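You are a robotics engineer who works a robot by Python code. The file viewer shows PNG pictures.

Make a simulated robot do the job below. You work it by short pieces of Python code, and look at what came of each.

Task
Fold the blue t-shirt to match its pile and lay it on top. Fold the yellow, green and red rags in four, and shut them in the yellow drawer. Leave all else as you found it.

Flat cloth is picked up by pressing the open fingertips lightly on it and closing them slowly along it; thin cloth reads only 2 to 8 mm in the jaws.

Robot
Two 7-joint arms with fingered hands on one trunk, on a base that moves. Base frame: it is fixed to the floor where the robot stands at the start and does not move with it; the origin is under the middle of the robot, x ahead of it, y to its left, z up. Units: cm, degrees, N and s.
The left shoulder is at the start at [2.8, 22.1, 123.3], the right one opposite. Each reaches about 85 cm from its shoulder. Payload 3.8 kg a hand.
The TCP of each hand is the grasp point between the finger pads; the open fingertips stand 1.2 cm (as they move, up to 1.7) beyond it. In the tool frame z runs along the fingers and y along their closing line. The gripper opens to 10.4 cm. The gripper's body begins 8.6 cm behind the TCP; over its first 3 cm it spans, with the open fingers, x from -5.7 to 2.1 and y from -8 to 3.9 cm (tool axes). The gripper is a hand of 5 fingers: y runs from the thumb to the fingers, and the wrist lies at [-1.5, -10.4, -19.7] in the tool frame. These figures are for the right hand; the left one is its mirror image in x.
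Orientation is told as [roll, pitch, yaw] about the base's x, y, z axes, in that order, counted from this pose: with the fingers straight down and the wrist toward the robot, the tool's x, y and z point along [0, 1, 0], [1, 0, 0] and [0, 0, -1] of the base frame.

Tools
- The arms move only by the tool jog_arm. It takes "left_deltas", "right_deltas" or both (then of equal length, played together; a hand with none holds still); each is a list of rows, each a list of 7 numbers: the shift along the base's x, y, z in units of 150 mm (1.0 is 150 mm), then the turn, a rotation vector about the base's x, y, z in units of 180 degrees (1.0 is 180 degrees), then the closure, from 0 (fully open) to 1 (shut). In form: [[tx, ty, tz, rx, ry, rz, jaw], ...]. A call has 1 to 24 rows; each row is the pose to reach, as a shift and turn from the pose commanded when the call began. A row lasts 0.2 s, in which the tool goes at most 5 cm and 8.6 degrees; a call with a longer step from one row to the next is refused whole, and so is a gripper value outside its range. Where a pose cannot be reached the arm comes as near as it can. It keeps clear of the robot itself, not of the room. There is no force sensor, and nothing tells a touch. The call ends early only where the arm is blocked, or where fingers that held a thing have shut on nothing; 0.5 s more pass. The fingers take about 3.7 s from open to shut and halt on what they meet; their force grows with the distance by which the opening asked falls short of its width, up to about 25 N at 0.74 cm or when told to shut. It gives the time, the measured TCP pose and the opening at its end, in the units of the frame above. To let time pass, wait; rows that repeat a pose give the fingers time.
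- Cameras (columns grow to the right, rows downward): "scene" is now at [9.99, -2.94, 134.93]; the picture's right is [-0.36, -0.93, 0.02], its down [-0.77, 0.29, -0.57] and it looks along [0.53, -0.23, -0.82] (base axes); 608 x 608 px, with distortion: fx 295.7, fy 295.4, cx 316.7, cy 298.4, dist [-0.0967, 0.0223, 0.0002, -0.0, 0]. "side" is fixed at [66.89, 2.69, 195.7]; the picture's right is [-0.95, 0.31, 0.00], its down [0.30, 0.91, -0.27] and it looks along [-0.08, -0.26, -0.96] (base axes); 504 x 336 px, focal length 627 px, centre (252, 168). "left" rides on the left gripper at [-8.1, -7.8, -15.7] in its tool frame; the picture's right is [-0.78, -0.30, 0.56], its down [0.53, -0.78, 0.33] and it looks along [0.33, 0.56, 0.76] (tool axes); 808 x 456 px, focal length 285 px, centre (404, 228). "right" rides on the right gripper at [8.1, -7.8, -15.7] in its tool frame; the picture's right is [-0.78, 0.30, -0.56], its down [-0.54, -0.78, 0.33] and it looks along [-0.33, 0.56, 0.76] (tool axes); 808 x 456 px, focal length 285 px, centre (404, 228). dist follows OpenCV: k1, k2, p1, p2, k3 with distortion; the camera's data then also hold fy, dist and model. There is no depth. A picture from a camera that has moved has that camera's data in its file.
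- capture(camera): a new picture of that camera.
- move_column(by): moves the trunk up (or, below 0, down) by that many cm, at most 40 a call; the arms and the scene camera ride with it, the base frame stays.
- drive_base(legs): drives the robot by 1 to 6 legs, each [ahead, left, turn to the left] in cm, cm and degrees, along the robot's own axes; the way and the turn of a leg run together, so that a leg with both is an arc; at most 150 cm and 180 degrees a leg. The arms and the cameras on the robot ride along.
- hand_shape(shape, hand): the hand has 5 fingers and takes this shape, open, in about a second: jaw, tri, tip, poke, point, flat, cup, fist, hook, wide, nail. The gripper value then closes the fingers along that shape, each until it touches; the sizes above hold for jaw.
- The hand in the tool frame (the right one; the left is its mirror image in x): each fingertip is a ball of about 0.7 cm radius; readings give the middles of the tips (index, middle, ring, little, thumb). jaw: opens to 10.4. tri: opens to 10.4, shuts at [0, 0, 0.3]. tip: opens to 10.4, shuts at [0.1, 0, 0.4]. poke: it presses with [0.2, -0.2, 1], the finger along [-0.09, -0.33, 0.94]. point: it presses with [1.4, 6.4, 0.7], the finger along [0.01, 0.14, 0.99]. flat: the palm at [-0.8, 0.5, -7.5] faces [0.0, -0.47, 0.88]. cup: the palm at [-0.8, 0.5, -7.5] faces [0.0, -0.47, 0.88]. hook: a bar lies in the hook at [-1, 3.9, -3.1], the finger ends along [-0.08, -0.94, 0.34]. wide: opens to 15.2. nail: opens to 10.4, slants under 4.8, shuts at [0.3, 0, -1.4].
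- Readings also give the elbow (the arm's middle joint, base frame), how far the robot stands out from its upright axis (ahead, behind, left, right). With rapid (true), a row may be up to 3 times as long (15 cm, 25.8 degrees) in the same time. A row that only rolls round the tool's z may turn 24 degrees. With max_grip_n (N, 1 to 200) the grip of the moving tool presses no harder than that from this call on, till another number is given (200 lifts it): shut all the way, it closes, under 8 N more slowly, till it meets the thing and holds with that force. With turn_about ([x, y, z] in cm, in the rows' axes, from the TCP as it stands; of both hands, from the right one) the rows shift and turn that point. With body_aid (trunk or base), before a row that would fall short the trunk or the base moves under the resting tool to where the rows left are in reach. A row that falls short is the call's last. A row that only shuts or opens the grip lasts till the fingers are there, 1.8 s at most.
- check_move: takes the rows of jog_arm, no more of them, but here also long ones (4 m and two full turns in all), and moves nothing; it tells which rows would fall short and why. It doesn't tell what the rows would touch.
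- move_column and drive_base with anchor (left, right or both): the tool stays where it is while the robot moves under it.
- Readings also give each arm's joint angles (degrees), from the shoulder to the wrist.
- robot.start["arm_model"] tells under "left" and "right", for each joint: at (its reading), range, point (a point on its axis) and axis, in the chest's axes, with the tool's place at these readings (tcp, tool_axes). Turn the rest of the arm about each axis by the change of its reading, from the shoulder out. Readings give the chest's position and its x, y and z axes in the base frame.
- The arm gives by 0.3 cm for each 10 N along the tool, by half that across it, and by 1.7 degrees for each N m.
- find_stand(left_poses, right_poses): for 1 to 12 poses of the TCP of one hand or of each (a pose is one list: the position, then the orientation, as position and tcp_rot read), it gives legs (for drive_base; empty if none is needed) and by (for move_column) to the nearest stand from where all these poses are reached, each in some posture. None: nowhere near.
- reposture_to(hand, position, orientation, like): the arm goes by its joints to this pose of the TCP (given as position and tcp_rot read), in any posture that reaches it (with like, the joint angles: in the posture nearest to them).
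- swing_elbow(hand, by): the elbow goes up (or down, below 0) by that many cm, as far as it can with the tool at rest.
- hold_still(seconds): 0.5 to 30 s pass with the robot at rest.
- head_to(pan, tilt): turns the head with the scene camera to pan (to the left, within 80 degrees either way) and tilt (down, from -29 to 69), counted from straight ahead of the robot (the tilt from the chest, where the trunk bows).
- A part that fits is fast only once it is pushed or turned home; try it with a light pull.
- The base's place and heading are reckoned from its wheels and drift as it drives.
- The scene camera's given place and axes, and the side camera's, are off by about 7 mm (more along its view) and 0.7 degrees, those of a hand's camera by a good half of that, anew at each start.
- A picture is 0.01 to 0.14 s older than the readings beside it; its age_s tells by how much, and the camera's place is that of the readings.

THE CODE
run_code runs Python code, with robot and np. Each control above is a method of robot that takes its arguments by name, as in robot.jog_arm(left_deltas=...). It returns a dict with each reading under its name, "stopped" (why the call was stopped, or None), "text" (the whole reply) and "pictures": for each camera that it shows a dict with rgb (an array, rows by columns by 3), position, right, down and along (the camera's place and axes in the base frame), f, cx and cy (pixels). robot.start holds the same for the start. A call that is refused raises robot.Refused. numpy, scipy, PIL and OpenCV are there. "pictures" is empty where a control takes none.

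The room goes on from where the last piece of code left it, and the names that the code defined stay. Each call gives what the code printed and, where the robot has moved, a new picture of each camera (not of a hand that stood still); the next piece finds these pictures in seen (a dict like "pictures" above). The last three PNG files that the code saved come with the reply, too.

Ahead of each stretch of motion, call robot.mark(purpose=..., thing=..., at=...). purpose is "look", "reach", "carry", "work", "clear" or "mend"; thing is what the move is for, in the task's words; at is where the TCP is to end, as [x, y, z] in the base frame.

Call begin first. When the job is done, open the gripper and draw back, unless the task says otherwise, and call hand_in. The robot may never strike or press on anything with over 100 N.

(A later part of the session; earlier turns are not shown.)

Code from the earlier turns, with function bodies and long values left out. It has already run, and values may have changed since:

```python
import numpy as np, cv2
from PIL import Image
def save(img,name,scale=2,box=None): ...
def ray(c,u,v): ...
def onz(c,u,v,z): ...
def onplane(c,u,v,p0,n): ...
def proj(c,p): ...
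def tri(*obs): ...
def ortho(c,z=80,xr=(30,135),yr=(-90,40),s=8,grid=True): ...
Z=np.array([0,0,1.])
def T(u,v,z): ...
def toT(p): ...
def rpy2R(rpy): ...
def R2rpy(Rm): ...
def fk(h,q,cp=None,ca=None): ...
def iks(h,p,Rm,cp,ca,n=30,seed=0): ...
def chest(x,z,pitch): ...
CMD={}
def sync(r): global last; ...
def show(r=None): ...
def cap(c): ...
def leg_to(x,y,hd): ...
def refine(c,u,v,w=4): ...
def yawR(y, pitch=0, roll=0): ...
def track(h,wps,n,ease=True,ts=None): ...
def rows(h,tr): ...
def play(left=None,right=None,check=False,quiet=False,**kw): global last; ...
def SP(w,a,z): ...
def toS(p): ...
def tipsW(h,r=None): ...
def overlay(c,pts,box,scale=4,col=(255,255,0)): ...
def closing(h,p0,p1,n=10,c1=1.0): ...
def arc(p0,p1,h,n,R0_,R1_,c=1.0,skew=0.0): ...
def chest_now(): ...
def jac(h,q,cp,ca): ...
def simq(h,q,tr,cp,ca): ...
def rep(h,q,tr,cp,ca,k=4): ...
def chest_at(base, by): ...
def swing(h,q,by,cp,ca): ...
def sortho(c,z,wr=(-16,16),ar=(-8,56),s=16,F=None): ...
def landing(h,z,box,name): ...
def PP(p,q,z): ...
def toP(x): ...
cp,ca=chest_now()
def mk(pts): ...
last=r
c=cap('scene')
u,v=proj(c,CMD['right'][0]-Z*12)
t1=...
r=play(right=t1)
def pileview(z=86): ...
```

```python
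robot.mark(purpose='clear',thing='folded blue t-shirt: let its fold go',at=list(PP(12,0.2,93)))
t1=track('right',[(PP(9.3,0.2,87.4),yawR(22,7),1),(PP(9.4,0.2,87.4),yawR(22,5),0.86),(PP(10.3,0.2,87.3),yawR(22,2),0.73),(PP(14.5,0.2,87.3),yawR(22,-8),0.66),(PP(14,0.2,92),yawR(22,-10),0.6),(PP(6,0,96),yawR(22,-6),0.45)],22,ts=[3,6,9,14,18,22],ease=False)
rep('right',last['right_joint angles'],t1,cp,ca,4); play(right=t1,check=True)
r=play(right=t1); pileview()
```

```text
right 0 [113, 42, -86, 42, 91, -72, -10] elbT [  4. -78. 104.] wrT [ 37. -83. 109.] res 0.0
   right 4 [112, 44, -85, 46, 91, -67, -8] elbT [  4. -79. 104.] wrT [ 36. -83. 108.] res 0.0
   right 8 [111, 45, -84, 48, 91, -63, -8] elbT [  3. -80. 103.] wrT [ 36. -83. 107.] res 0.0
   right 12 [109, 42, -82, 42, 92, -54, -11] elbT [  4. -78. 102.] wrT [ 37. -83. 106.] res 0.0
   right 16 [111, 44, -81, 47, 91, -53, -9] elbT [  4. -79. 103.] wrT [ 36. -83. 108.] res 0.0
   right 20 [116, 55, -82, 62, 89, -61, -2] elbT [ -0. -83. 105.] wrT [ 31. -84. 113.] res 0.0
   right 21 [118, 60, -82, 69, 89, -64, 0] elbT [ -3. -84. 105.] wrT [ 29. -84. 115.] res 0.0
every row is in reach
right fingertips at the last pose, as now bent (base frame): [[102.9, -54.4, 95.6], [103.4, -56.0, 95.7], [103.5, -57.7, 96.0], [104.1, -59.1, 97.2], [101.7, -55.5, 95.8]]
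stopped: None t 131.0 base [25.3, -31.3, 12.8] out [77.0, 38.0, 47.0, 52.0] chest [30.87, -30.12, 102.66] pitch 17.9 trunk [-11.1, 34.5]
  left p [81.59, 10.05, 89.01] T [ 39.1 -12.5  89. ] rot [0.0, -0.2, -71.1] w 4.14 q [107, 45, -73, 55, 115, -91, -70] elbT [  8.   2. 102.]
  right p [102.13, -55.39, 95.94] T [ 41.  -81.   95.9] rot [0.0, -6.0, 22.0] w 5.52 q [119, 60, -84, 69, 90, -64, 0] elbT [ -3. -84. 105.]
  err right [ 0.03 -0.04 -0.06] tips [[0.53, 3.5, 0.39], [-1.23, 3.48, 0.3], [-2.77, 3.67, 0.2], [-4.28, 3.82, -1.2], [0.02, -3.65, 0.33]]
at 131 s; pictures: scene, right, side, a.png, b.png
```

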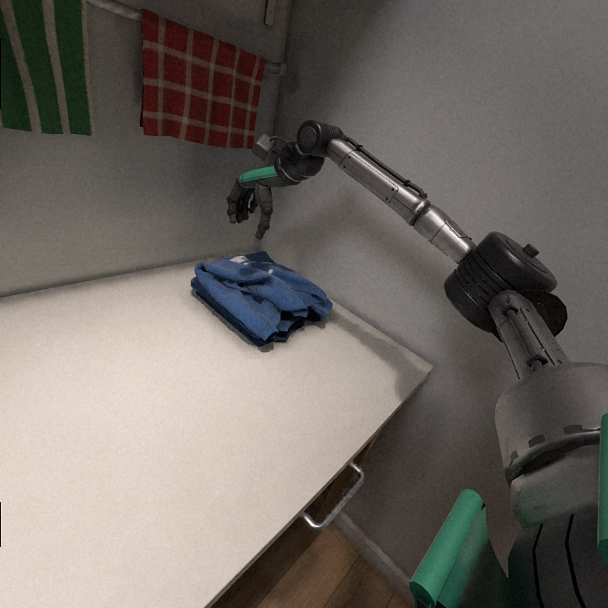

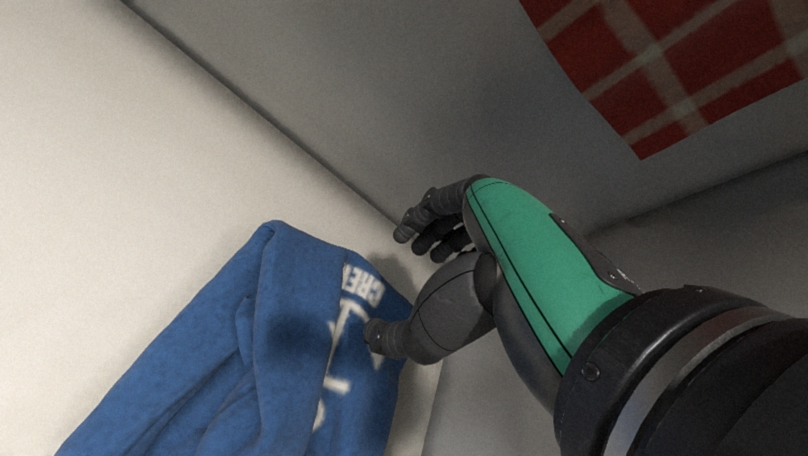

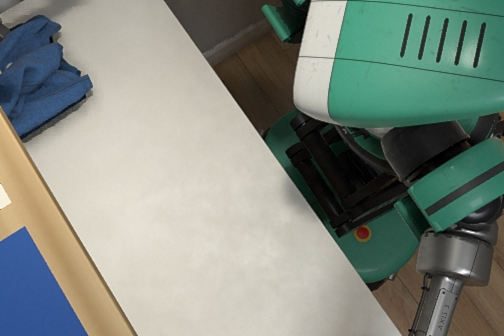

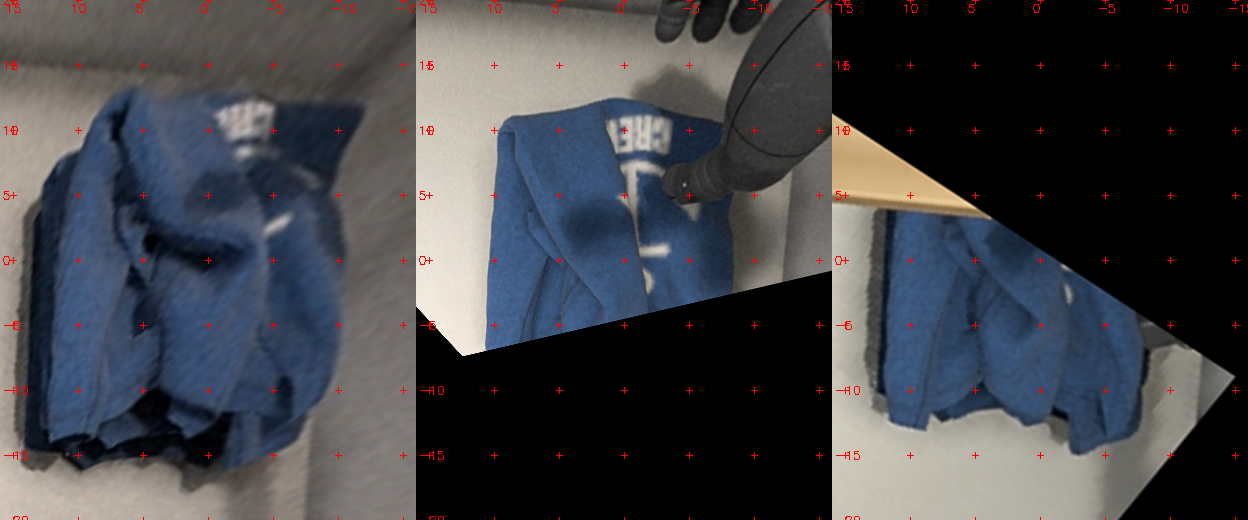

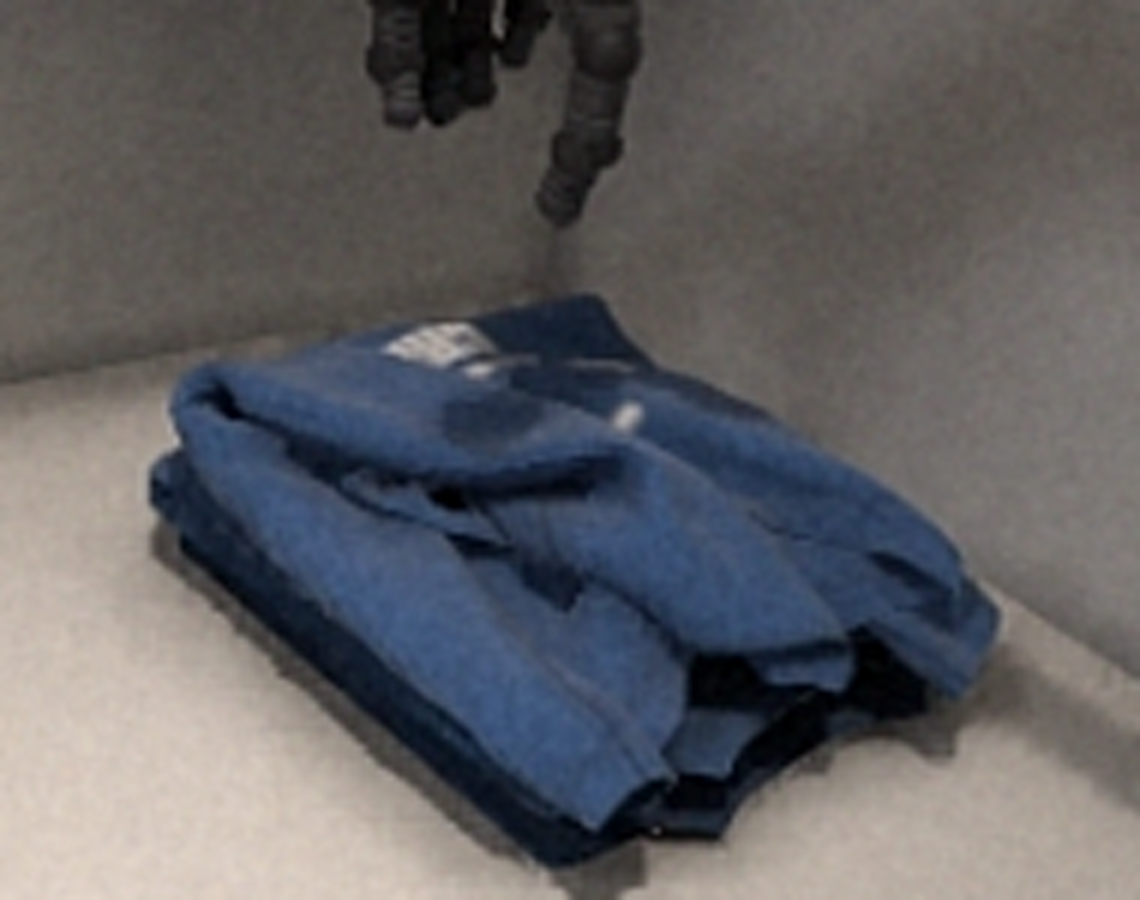

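```python
R6=cap('right'); H6=cap('scene'); S6=cap('side')
robot.mark(purpose='mend',thing='folded blue t-shirt: turn its flopped side back',at=list(PP(-7,-4,95)))
t1=track('right',[(PP(-7,-4.5,95.5),yawR(22,0),0.35)],6)
r=play(right=t1); R7=cap('right')
save(R7['rgb'],'a.png',3,(120,120,520,456))
save(S6['rgb'],'b.png',8,(0,0,110,150))
Image.fromarray(np.hstack([sortho(c,88.5,wr=(-20,20),ar=(-16,16),s=13,F=PP) for c in (H6,R7,S6)])).save('c.png')
```

```text
stopped: None t 132.7 base [25.3, -31.3, 12.8] out [70.0, 38.0, 47.0, 56.0] chest [30.85, -30.13, 102.66] pitch 17.8 trunk [-11.1, 34.5]
  left p [81.58, 10.03, 89.04] T [ 39.1 -12.5  89. ] rot [0.0, -0.2, -71.1] w 4.14 q [107, 45, -73, 55, 115, -91, -70] elbT [  8.   2. 102.]
  right p [91.56, -64.32, 95.45] T [ 28.4 -86.7  95.4] rot [0.0, -0.1, 22.3] w 6.6 q [119, 81, -80, 87, 93, -74, -3] elbT [-13. -88. 103.]
  err right [-0.02 -0.11 -0.05] tips [[0.66, 4.1, 0.35], [-1.07, 4.02, 0.44], [-2.82, 4.09, 0.04], [-4.14, 3.96, -1.23], [-0.11, -4.12, 0.3]]
at 133 s; pictures: scene, right, side, a.png, b.png, c.png
```

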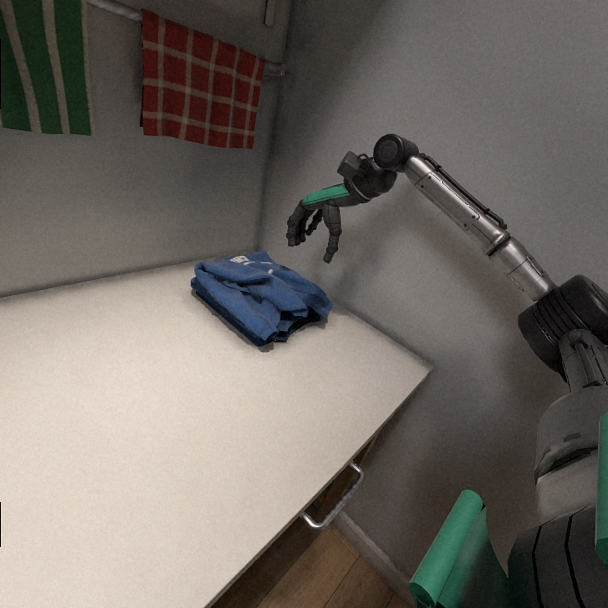

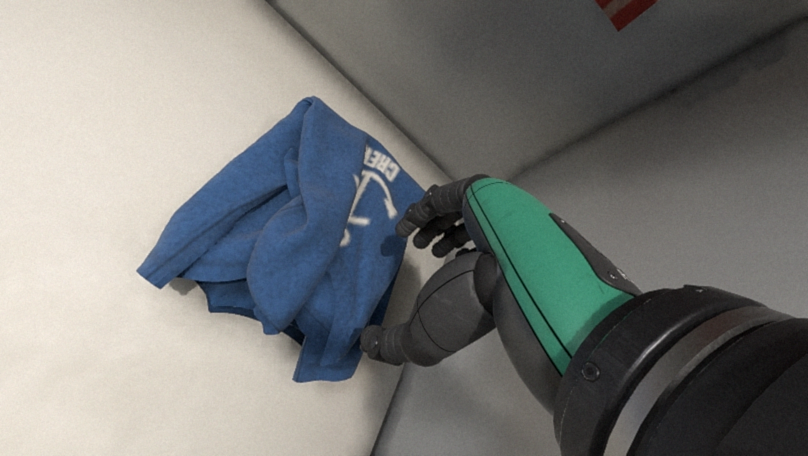

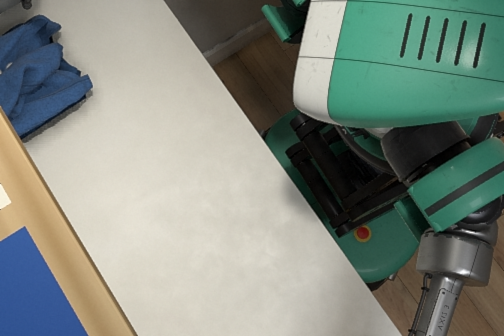

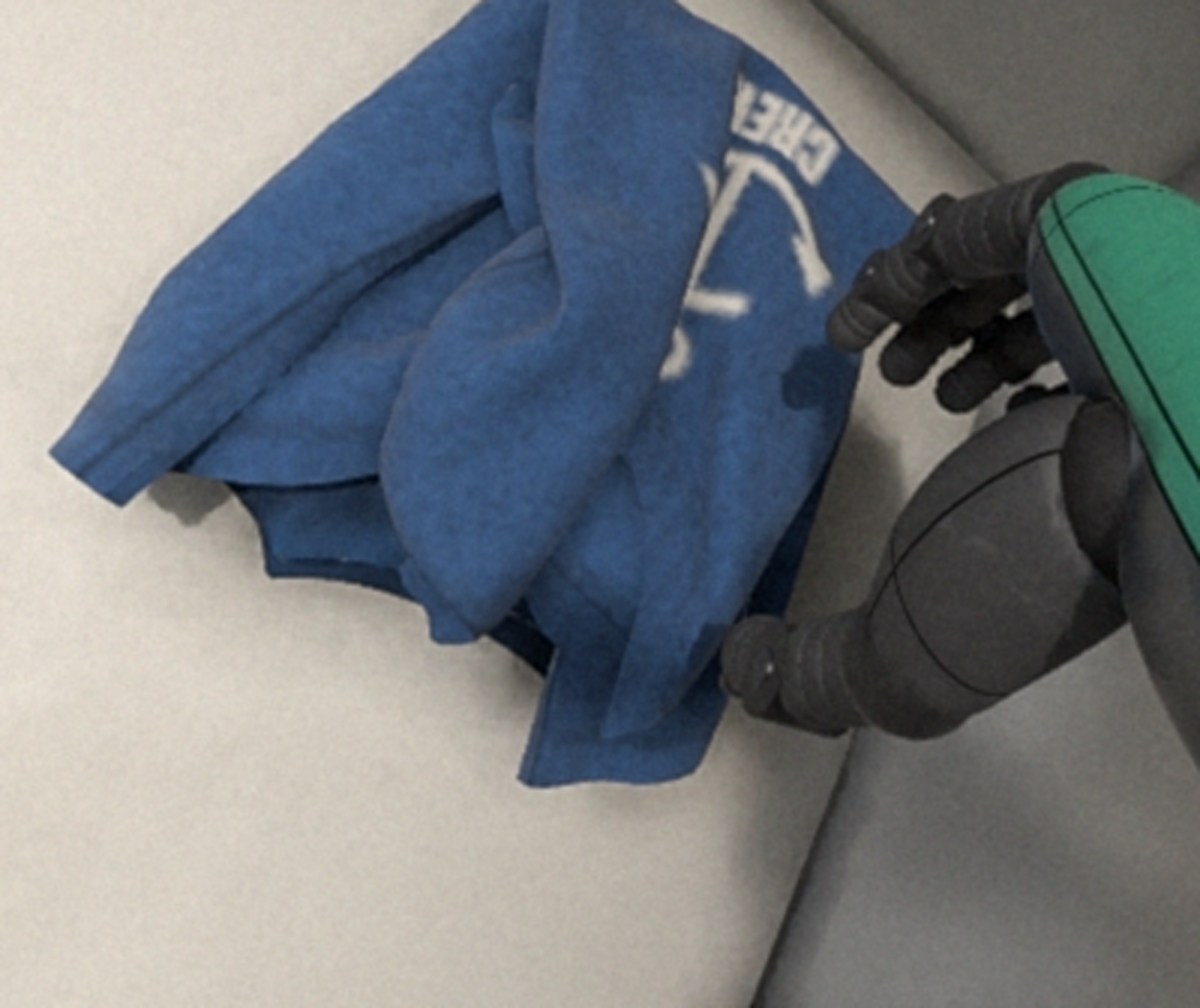

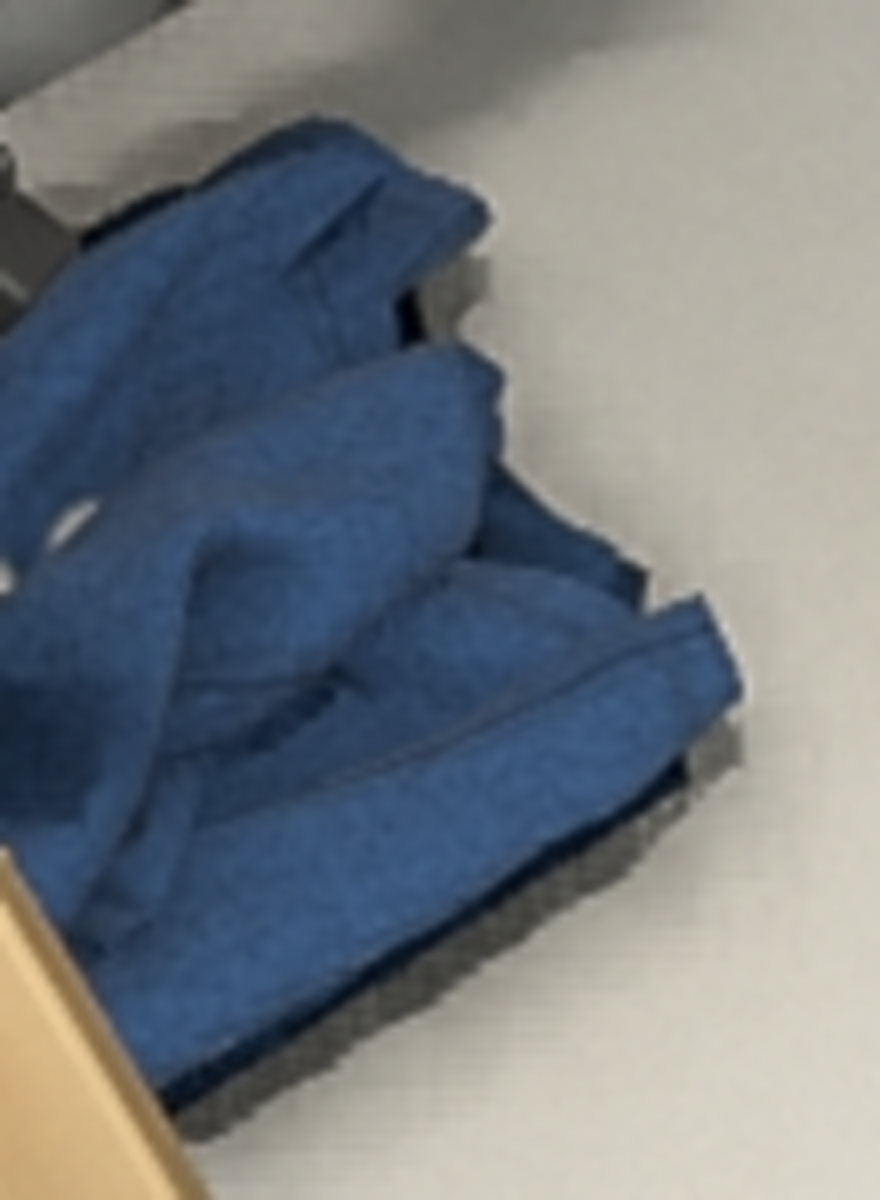

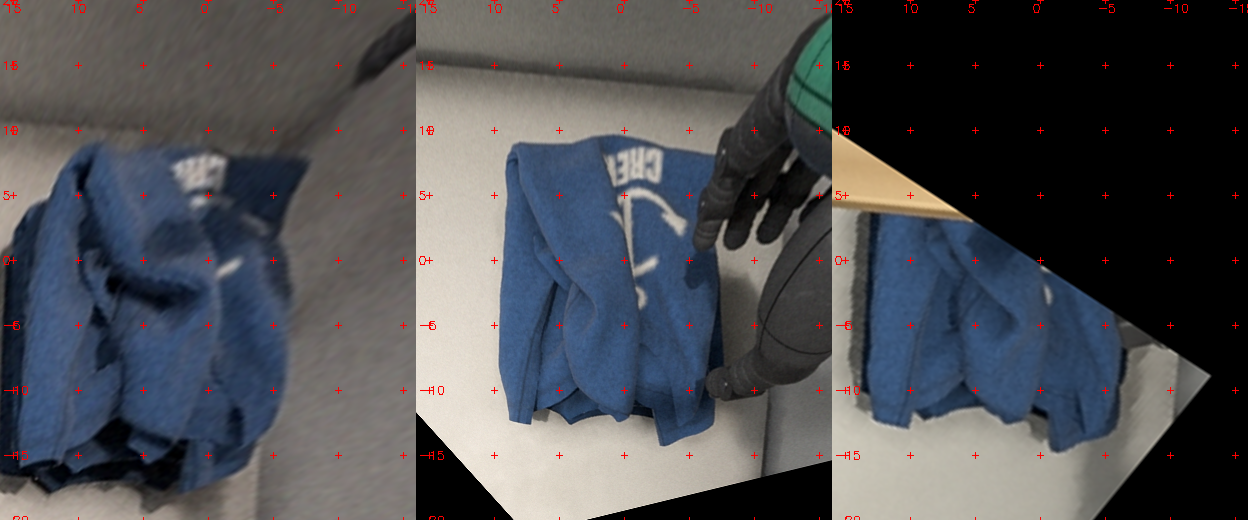

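```python
u0,v0=proj(H6,PP(0,0,86)); ox,oy=int(u0-95),int(v0-80)
def hb(x,y): return (H6,ox+x/6-.42,oy+y/6-.42)
def rb(x,y): return (R7,120+x/3-.33,120+y/3-.33)
def sb(x,y): return (S6,x/8-.44,y/8-.44)
for n,o in dict(bar=[rb(745,305),(R6,348,388),hb(636,410)],fluke=[rb(822,288),(R6,379,368)],stemtop=[rb(738,160),(R6,346,302)],
  Lsh=[rb(475,635),hb(845,635),sb(462,345)],Lcol=[rb(437,640),hb(843,688),sb(503,375)],Rcol=[rb(606,735),sb(385,180)],hemR=[rb(520,780),hb(955,695),sb(490,215)],hemL=[rb(52,452),hb(597,830),sb(742,695)],kink=[rb(562,318),hb(620,455),sb(205,535)],
  foldL=[rb(575,-70),(R6,272,221),hb(205,365)]).items():
    p,e=tri(*o); print(n,toP(p).round(1),e)
```

```text
bar [ 0.3 -2.6 88. ] [0.04, 0.21, 0.24]
fluke [ 2.8 -4.7 87.9] [0.09, 0.09]
stemtop [ 7.4 -0.4 85.5] [0.07, 0.07]
Lsh [-12.   -0.4  86.3] [0.46, 0.12, 0.52]
Lcol [-12.5   0.   84.7] [0.53, 0.25, 0.46]
Rcol [-13.   -4.5  87.2] [0.48, 0.48]
hemR [-14.6  -3.9  84.1] [0.5, 0.02, 0.48]
hemL [-12.1  10.1  83.6] [0.45, 0.14, 0.47]
kink [-4.6  2.4 89.9] [0.31, 0.35, 0.32]
foldL [ 9.   8.8 88.4] [0.25, 0.28, 0.12]
at 133 s; pictures: none, as the robot has not moved
```

```python
RW=yawR(22+72,12)
g=PP(-8.3,1.0,87.5)
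t1=track('right',[(PP(-8,0,94.5),yawR(22+50,9),0.55),(PP(-8.3,1.0,92),RW,0.6),(g,RW,0.6)],17,ts=[8,12,17])
rep('right',last['right_joint angles'],t1,cp,ca,4); play(right=t1,check=True)
r=play(right=t1)
save(cap('right')['rgb'],'a.png',3,(200,120,560,420)); c=cap('scene'); save(c['rgb'],'b.png',6,(ox,oy,ox+190,oy+150))
print([toP(p).round(1) for p in tipsW('right')])
```

```text
right 0 [119, 80, -80, 87, 94, -75, -6] elbT [-12. -88. 104.] wrT [ 18. -89. 115.] res 0.0
   right 4 [118, 75, -79, 80, 104, -83, -29] elbT [-10. -88. 104.] wrT [ 21. -90. 116.] res 0.0
   right 8 [117, 67, -79, 71, 111, -95, -56] elbT [ -6. -86. 104.] wrT [ 25. -89. 115.] res 0.0
   right 12 [114, 65, -80, 71, 112, -98, -71] elbT [ -5. -86. 104.] wrT [ 27. -88. 112.] res 0.0
   right 16 [111, 66, -81, 72, 112, -94, -72] elbT [ -5. -86. 103.] wrT [ 27. -88. 109.] res 0.0
every row is in reach
right fingertips at the last pose, as now bent (base frame): [[87.5, -55.7, 86.2], [89.2, -55.6, 86.2], [90.9, -55.4, 86.5], [92.2, -55.1, 87.8], [88.7, -63.6, 88.0]]
stopped: None t 136.4 base [25.3, -31.3, 12.8] out [70.0, 38.0, 47.0, 53.0] chest [30.81, -30.13, 102.73] pitch 17.8 trunk [-11.1, 34.5]
  left p [81.57, 10.03, 89.05] T [ 39.  -12.5  89. ] rot [0.1, -0.2, -71.1] w 4.14 q [106, 45, -73, 55, 115, -91, -70] elbT [  8.   2. 102.]
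  right p [88.4, -59.65, 87.53] T [ 26.6 -81.4  87.5] rot [0.0, 11.8, 94.0] w 4.22 q [112, 67, -83, 72, 113, -94, -73] elbT [ -6. -86. 103.]
  err right [ 0.01 -0.11  0.03] tips [[0.57, 2.77, 0.37], [-1.09, 2.81, 0.43], [-2.67, 2.84, 0.14], [-4.27, 3.02, -1.18], [0.04, -2.89, 0.3]]
[array([-8.1,  3.6, 86.6]), array([-6.5,  3.1, 86.5]), array([-5. ,  2.7, 86.8]), array([-3.3,  2.7, 88.1]), array([-9.2, -1.9, 87.8])]
at 136 s; pictures: scene, right, side, a.png, b.png
```

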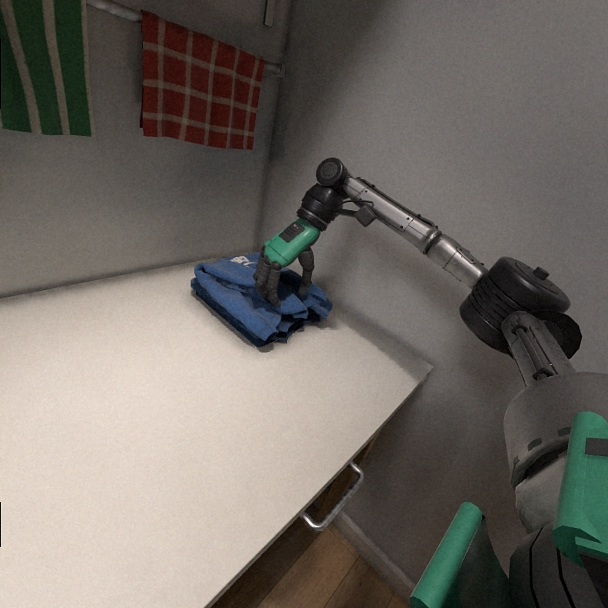

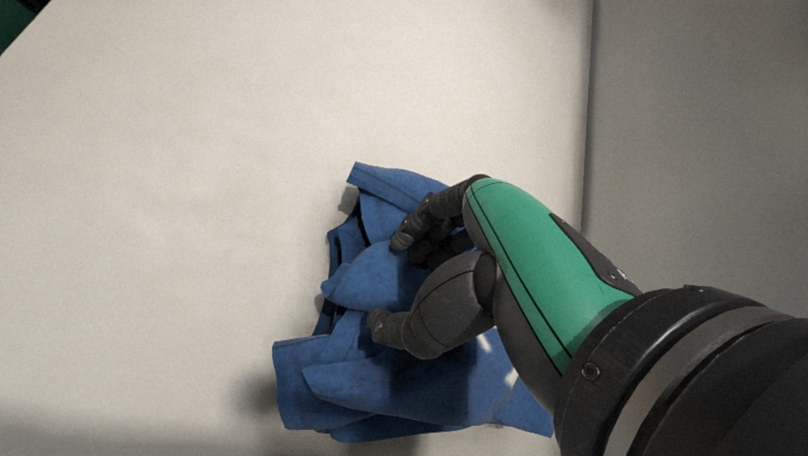

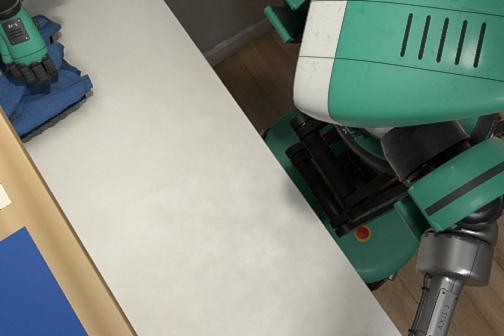

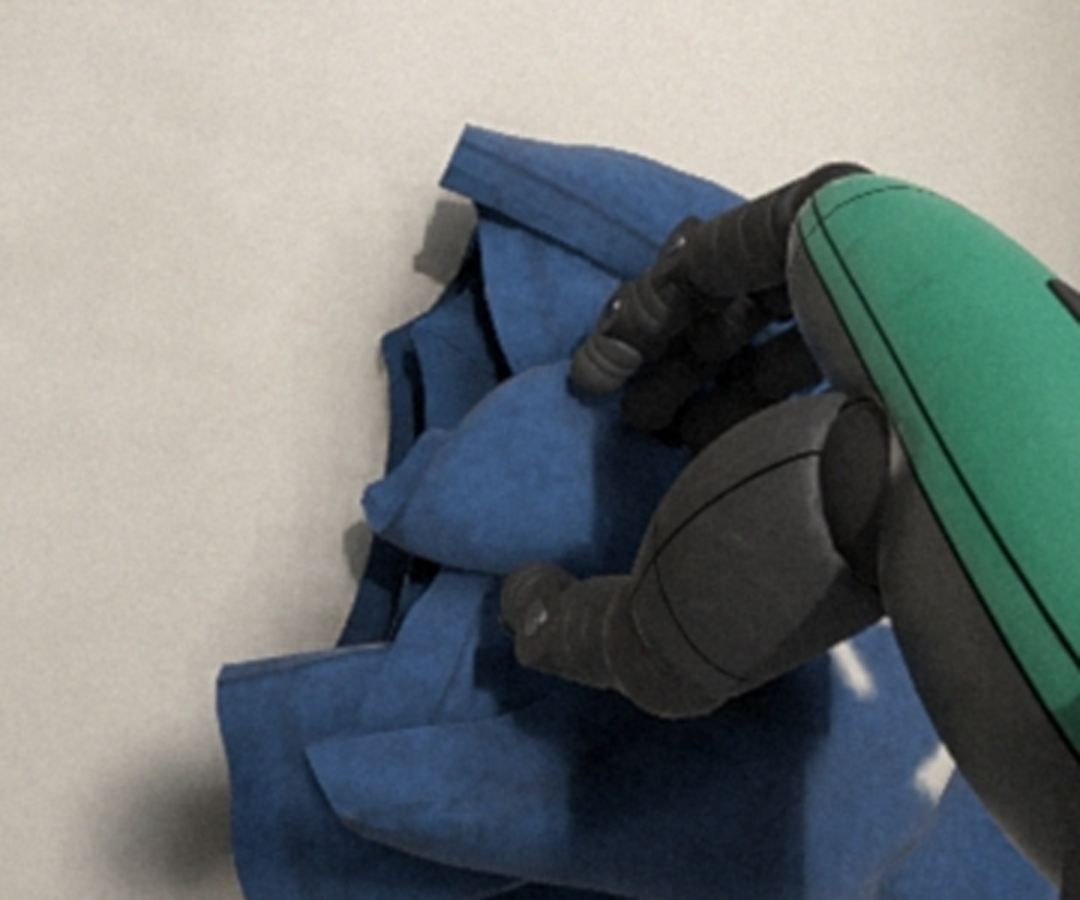

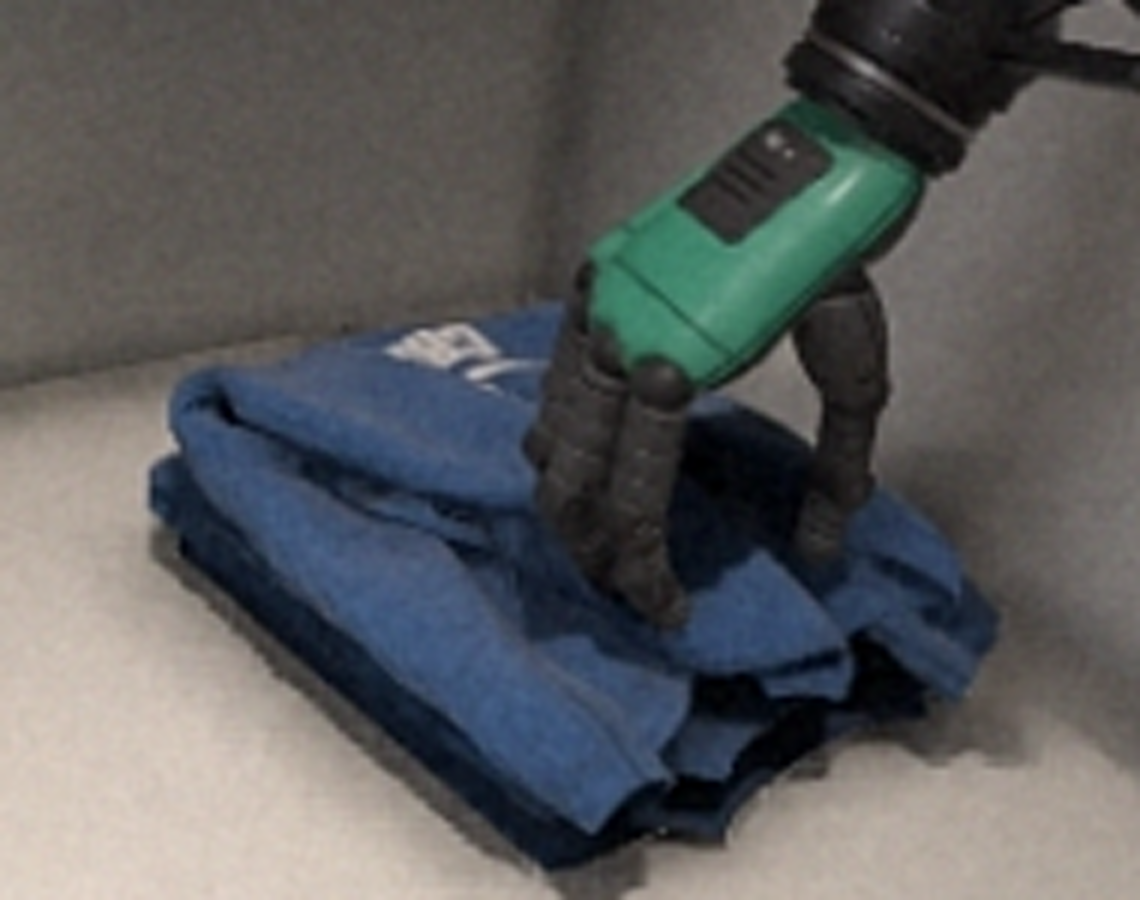

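```python
RW2=yawR(22+72,3)
t1=track('right',[(PP(-8.3,1.0,86.7),RW2,0.6)],3)
r=play(right=t1,quiet=True)
r=play(right=closing('right',PP(-8.3,1.0,86.65),PP(-8.0,2.2,86.6),9),max_grip_n=10)
save(cap('right')['rgb'],'a.png',3,(200,120,560,420)); c=cap('scene'); save(c['rgb'],'b.png',6,(ox,oy,ox+190,oy+150))
```

```text
stopped: None t 141.0 base [25.3, -31.3, 12.8] out [70.0, 38.0, 47.0, 55.0] chest [30.8, -30.12, 102.73] pitch 17.8 trunk [-11.1, 34.5]
  left p [81.57, 10.03, 89.05] T [ 39.  -12.5  89. ] rot [0.1, -0.2, -71.1] w 4.14 q [106, 45, -73, 55, 115, -91, -70] elbT [  8.   2. 102.]
  right p [88.22, -58.33, 86.57] T [ 26.8 -80.1  86.6] rot [0.0, 3.0, 94.0] w 1.2 q [108, 68, -80, 71, 120, -91, -76] elbT [ -6. -86. 102.]
  err right [-0.02 -0.02 -0.03] tips [[0.64, 1.08, 0.31], [-1.17, 1.11, 0.29], [-2.81, 0.9, 0.06], [-4.3, 0.99, -1.21], [0.04, -0.71, 0.12]]
at 141 s; pictures: scene, right, side, a.png, b.png
```

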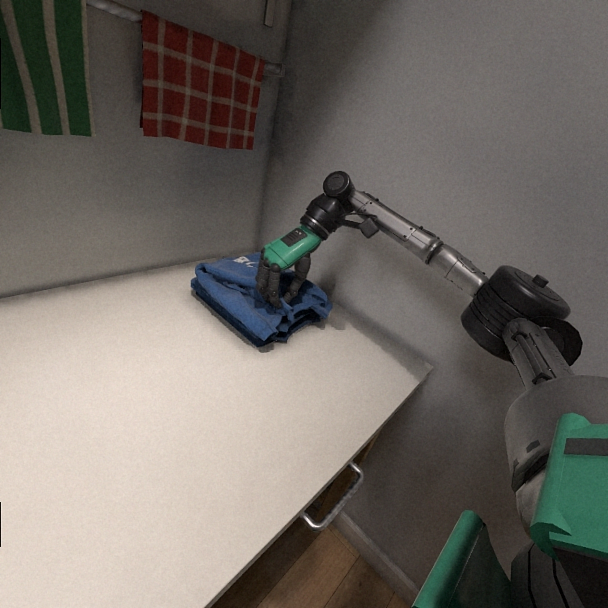

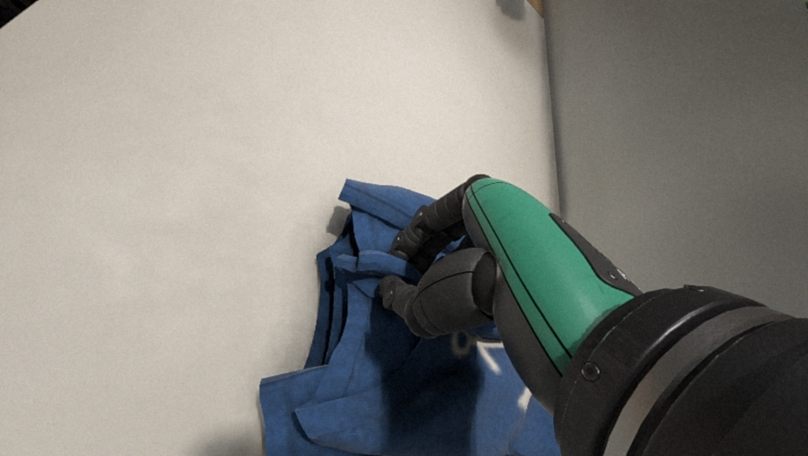

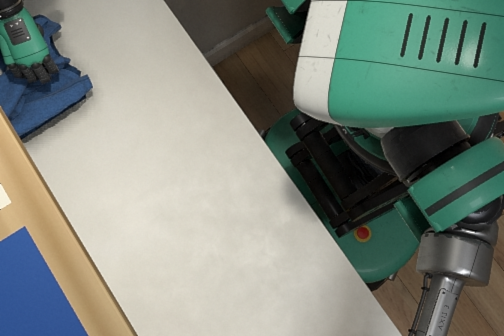

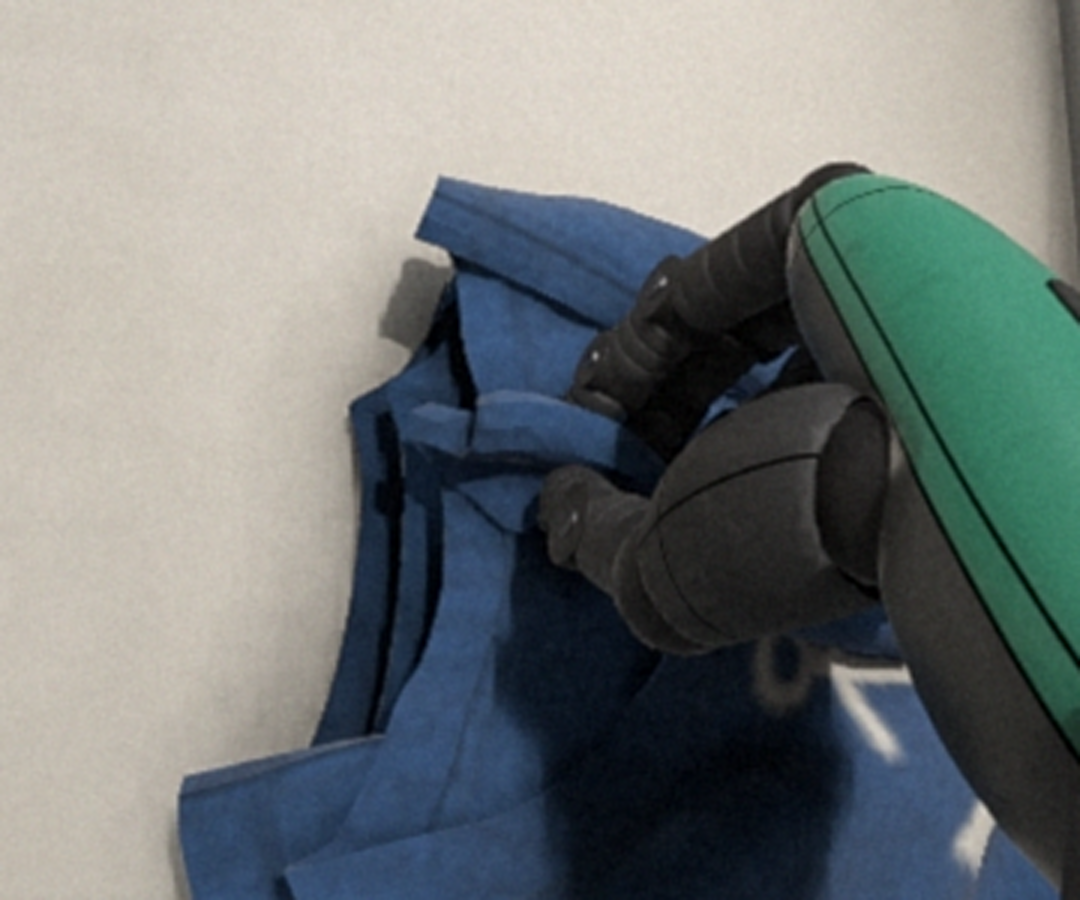

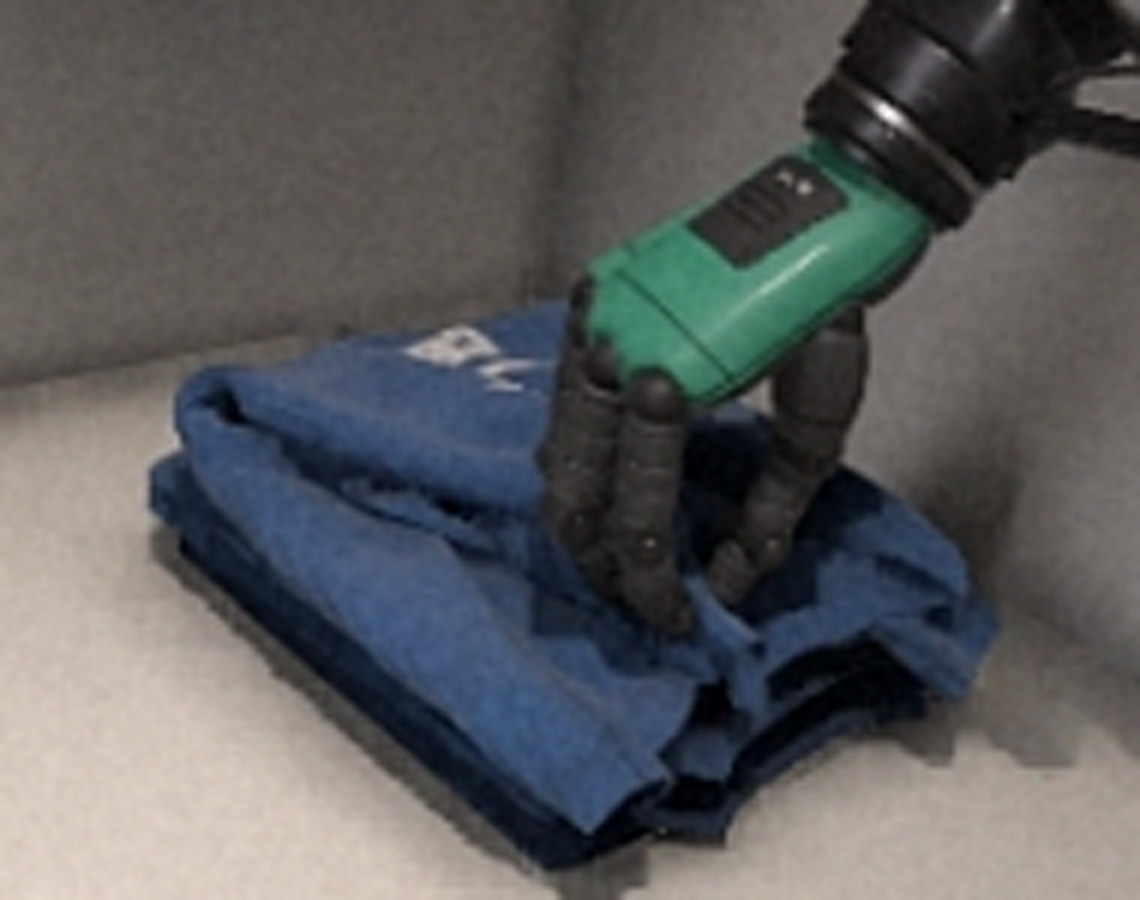

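```python
RW3=yawR(22+85,3)
t1=track('right',[(PP(-8.0,3.6,88.6),yawR(22+77,3),1),(PP(-7.8,6.8,87.8),RW3,1)],7)
r=play(right=t1)
save(cap('right')['rgb'],'a.png',3,(200,120,560,456)); c=cap('scene'); save(c['rgb'],'b.png',6,(ox,oy,ox+190,oy+150))
Image.fromarray(np.hstack([sortho(cap(c),86.3,wr=(-20,20),ar=(-16,16),s=13,F=PP) for c in ('scene','right','side')])).save('c.png')
```

```text
stopped: None t 142.9 base [25.3, -31.3, 12.8] out [70.0, 38.0, 47.0, 53.0] chest [30.86, -30.13, 102.63] pitch 17.9 trunk [-11.1, 34.5]
  left p [81.58, 10.03, 89.08] T [ 39.1 -12.5  89.1] rot [0.1, -0.2, -71.1] w 4.14 q [107, 45, -72, 56, 115, -92, -70] elbT [  8.   2. 102.]
  right p [86.78, -53.91, 87.74] T [ 26.7 -75.4  87.7] rot [0.0, 3.2, 106.9] w 1.0 q [111, 64, -83, 74, 122, -95, -80] elbT [ -4. -85. 103.]
  err right [-0.    0.04 -0.06] tips [[0.64, 1.06, 0.4], [-1.17, 1.11, 0.29], [-2.85, 0.71, 0.06], [-4.23, 0.8, -1.14], [0.21, -0.73, 0.1]]
at 145 s; pictures: scene, right, side, a.png, b.png, c.png
```

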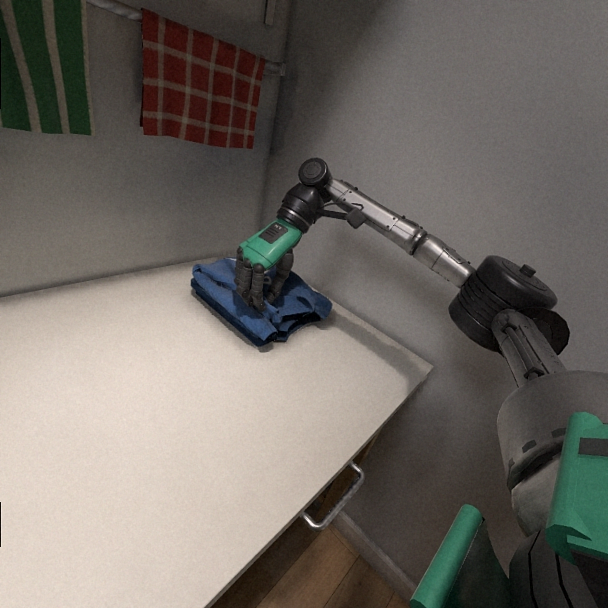

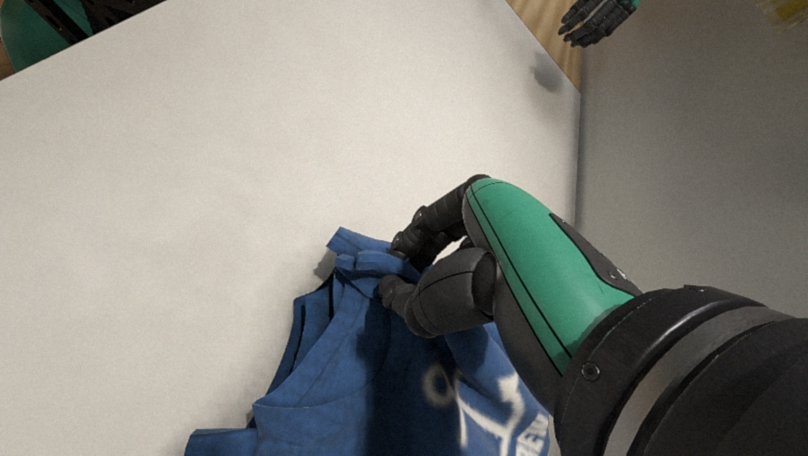

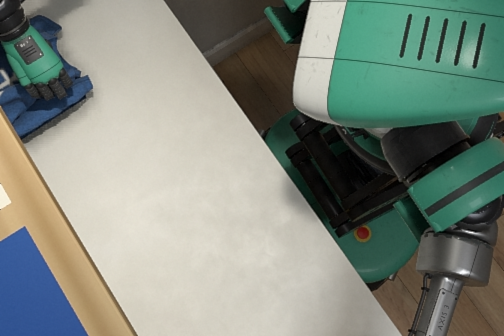

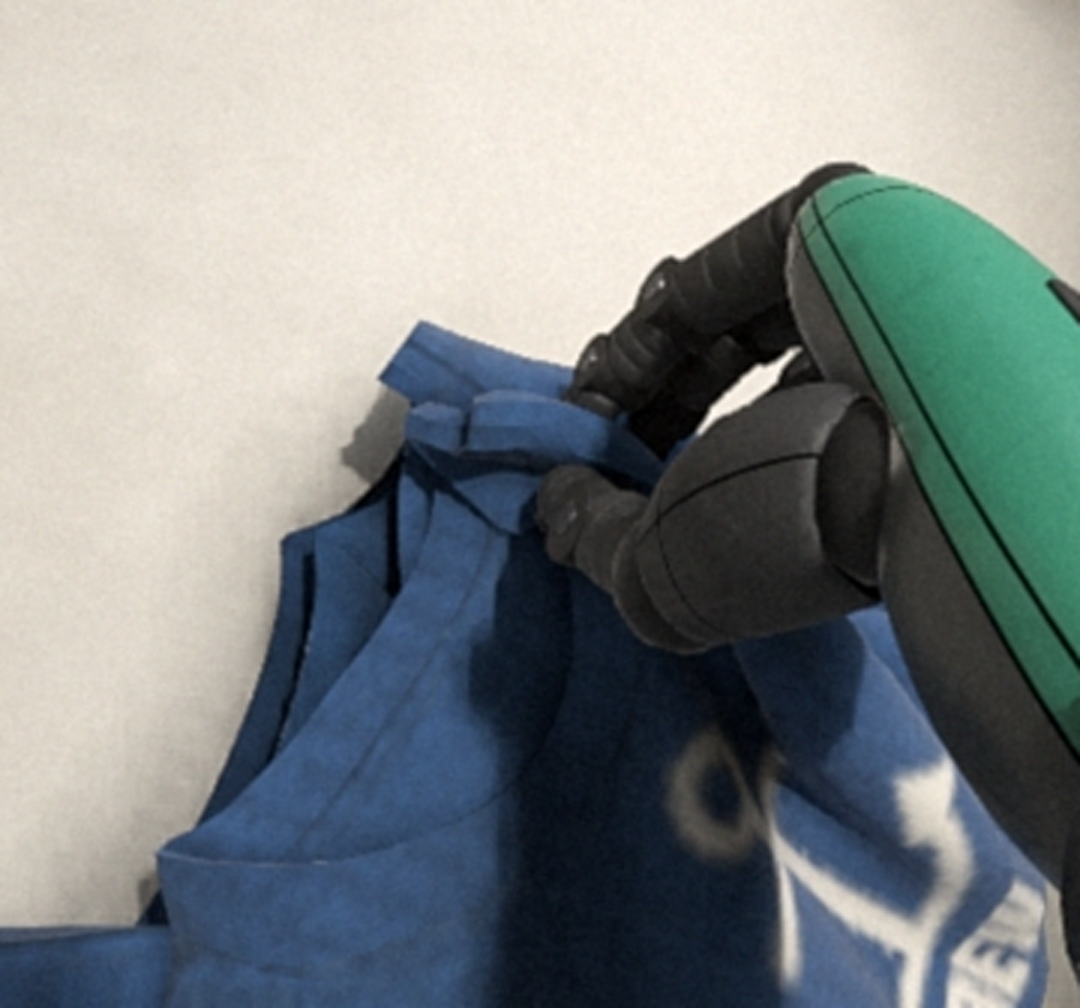

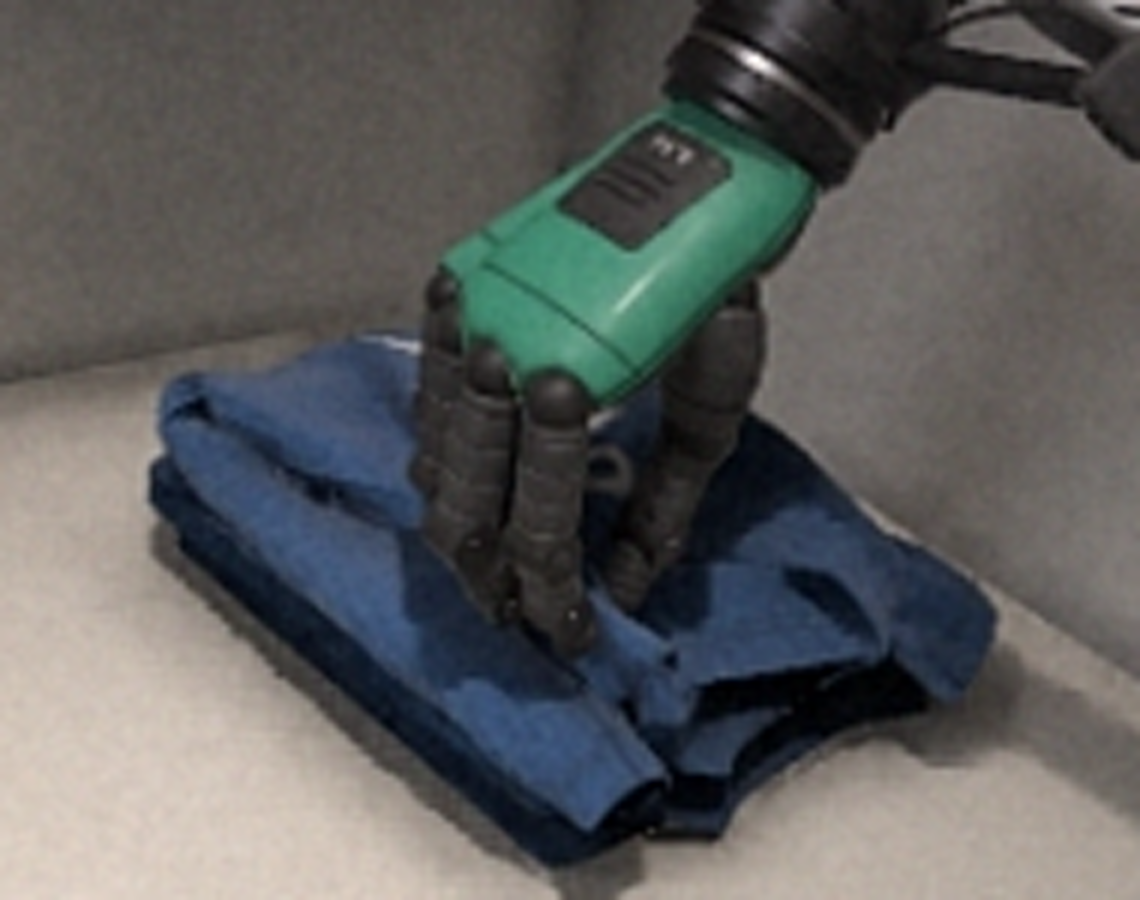

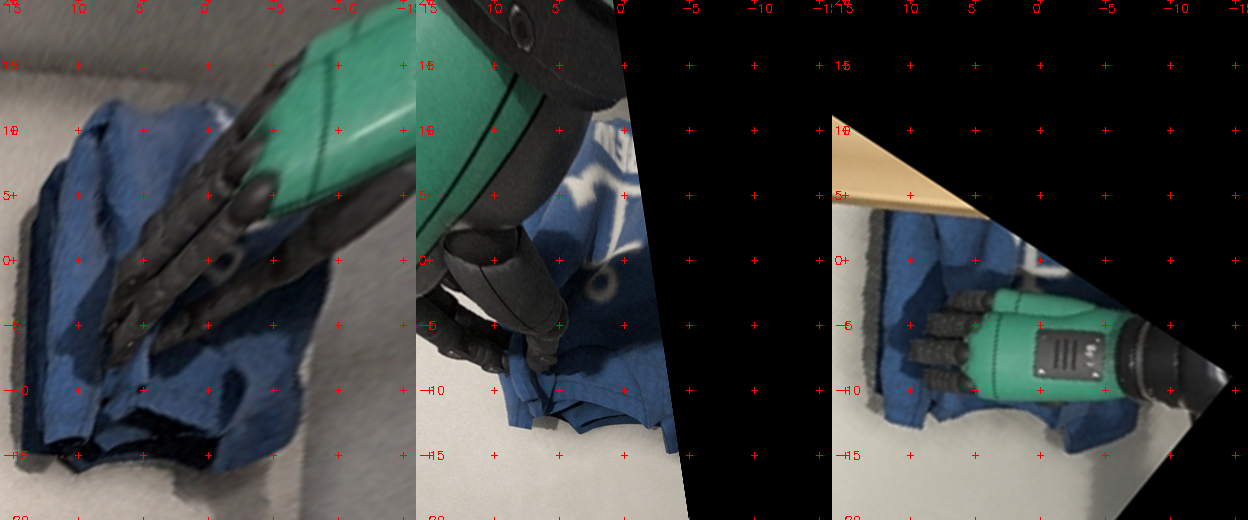

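```python
t1=track('right',[(PP(-9.6,5.9,87.4),RW3,1),(PP(-9.6,6.0,87.3),RW3,0.85),(PP(-9.6,7.0,87.1),RW3,0.72),(PP(-9.6,13.0,86.8),RW3,0.66),(PP(-9,13,92),yawR(22+75,3),0.62),(PP(-7,5,96),yawR(22+50,3),0.6)],24,ts=[3,6,9,15,19,24],ease=False)
rep('right',last['right_joint angles'],t1,cp,ca,6)
r=play(right=t1); pileview(86.3); save(cap('right')['rgb'],'c.png',3,(150,120,560,456))
```

```text
right 0 [110, 66, -83, 75, 123, -95, -81] elbT [ -5. -86. 103.] wrT [ 28. -85. 108.] res 0.0
   right 6 [110, 68, -83, 77, 123, -95, -81] elbT [ -6. -86. 102.] wrT [ 27. -86. 107.] res 0.0
   right 12 [109, 68, -83, 87, 123, -89, -73] elbT [ -6. -86. 102.] wrT [ 26. -80. 107.] res 0.0
   right 18 [114, 68, -81, 89, 122, -88, -59] elbT [ -6. -86. 104.] wrT [ 25. -79. 112.] res 0.0
   right 23 [119, 70, -81, 80, 115, -87, -45] elbT [ -7. -87. 105.] wrT [ 24. -86. 116.] res 0.0
stopped: None t 152.7 base [25.3, -31.3, 12.8] out [70.0, 38.0, 47.0, 54.0] chest [30.81, -30.14, 102.72] pitch 17.8 trunk [-11.1, 34.5]
  left p [81.58, 10.04, 89.04] T [ 39.1 -12.5  89. ] rot [0.0, -0.2, -71.1] w 4.14 q [106, 45, -73, 55, 115, -91, -70] elbT [  8.   2. 102.]
  right p [88.11, -55.33, 95.95] T [ 27.5 -77.1  96. ] rot [0.1, 3.0, 72.1] w 3.98 q [117, 69, -77, 80, 114, -88, -45] elbT [ -7. -87. 104.]
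  err right [-0.06  0.01 -0.05] tips [[0.64, 2.81, 0.37], [-1.14, 2.81, 0.46], [-2.88, 2.85, -0.01], [-4.27, 3.02, -1.12], [0.05, -2.79, 0.23]]
at 153 s; pictures: scene, right, side, a.png, b.png, c.png
```

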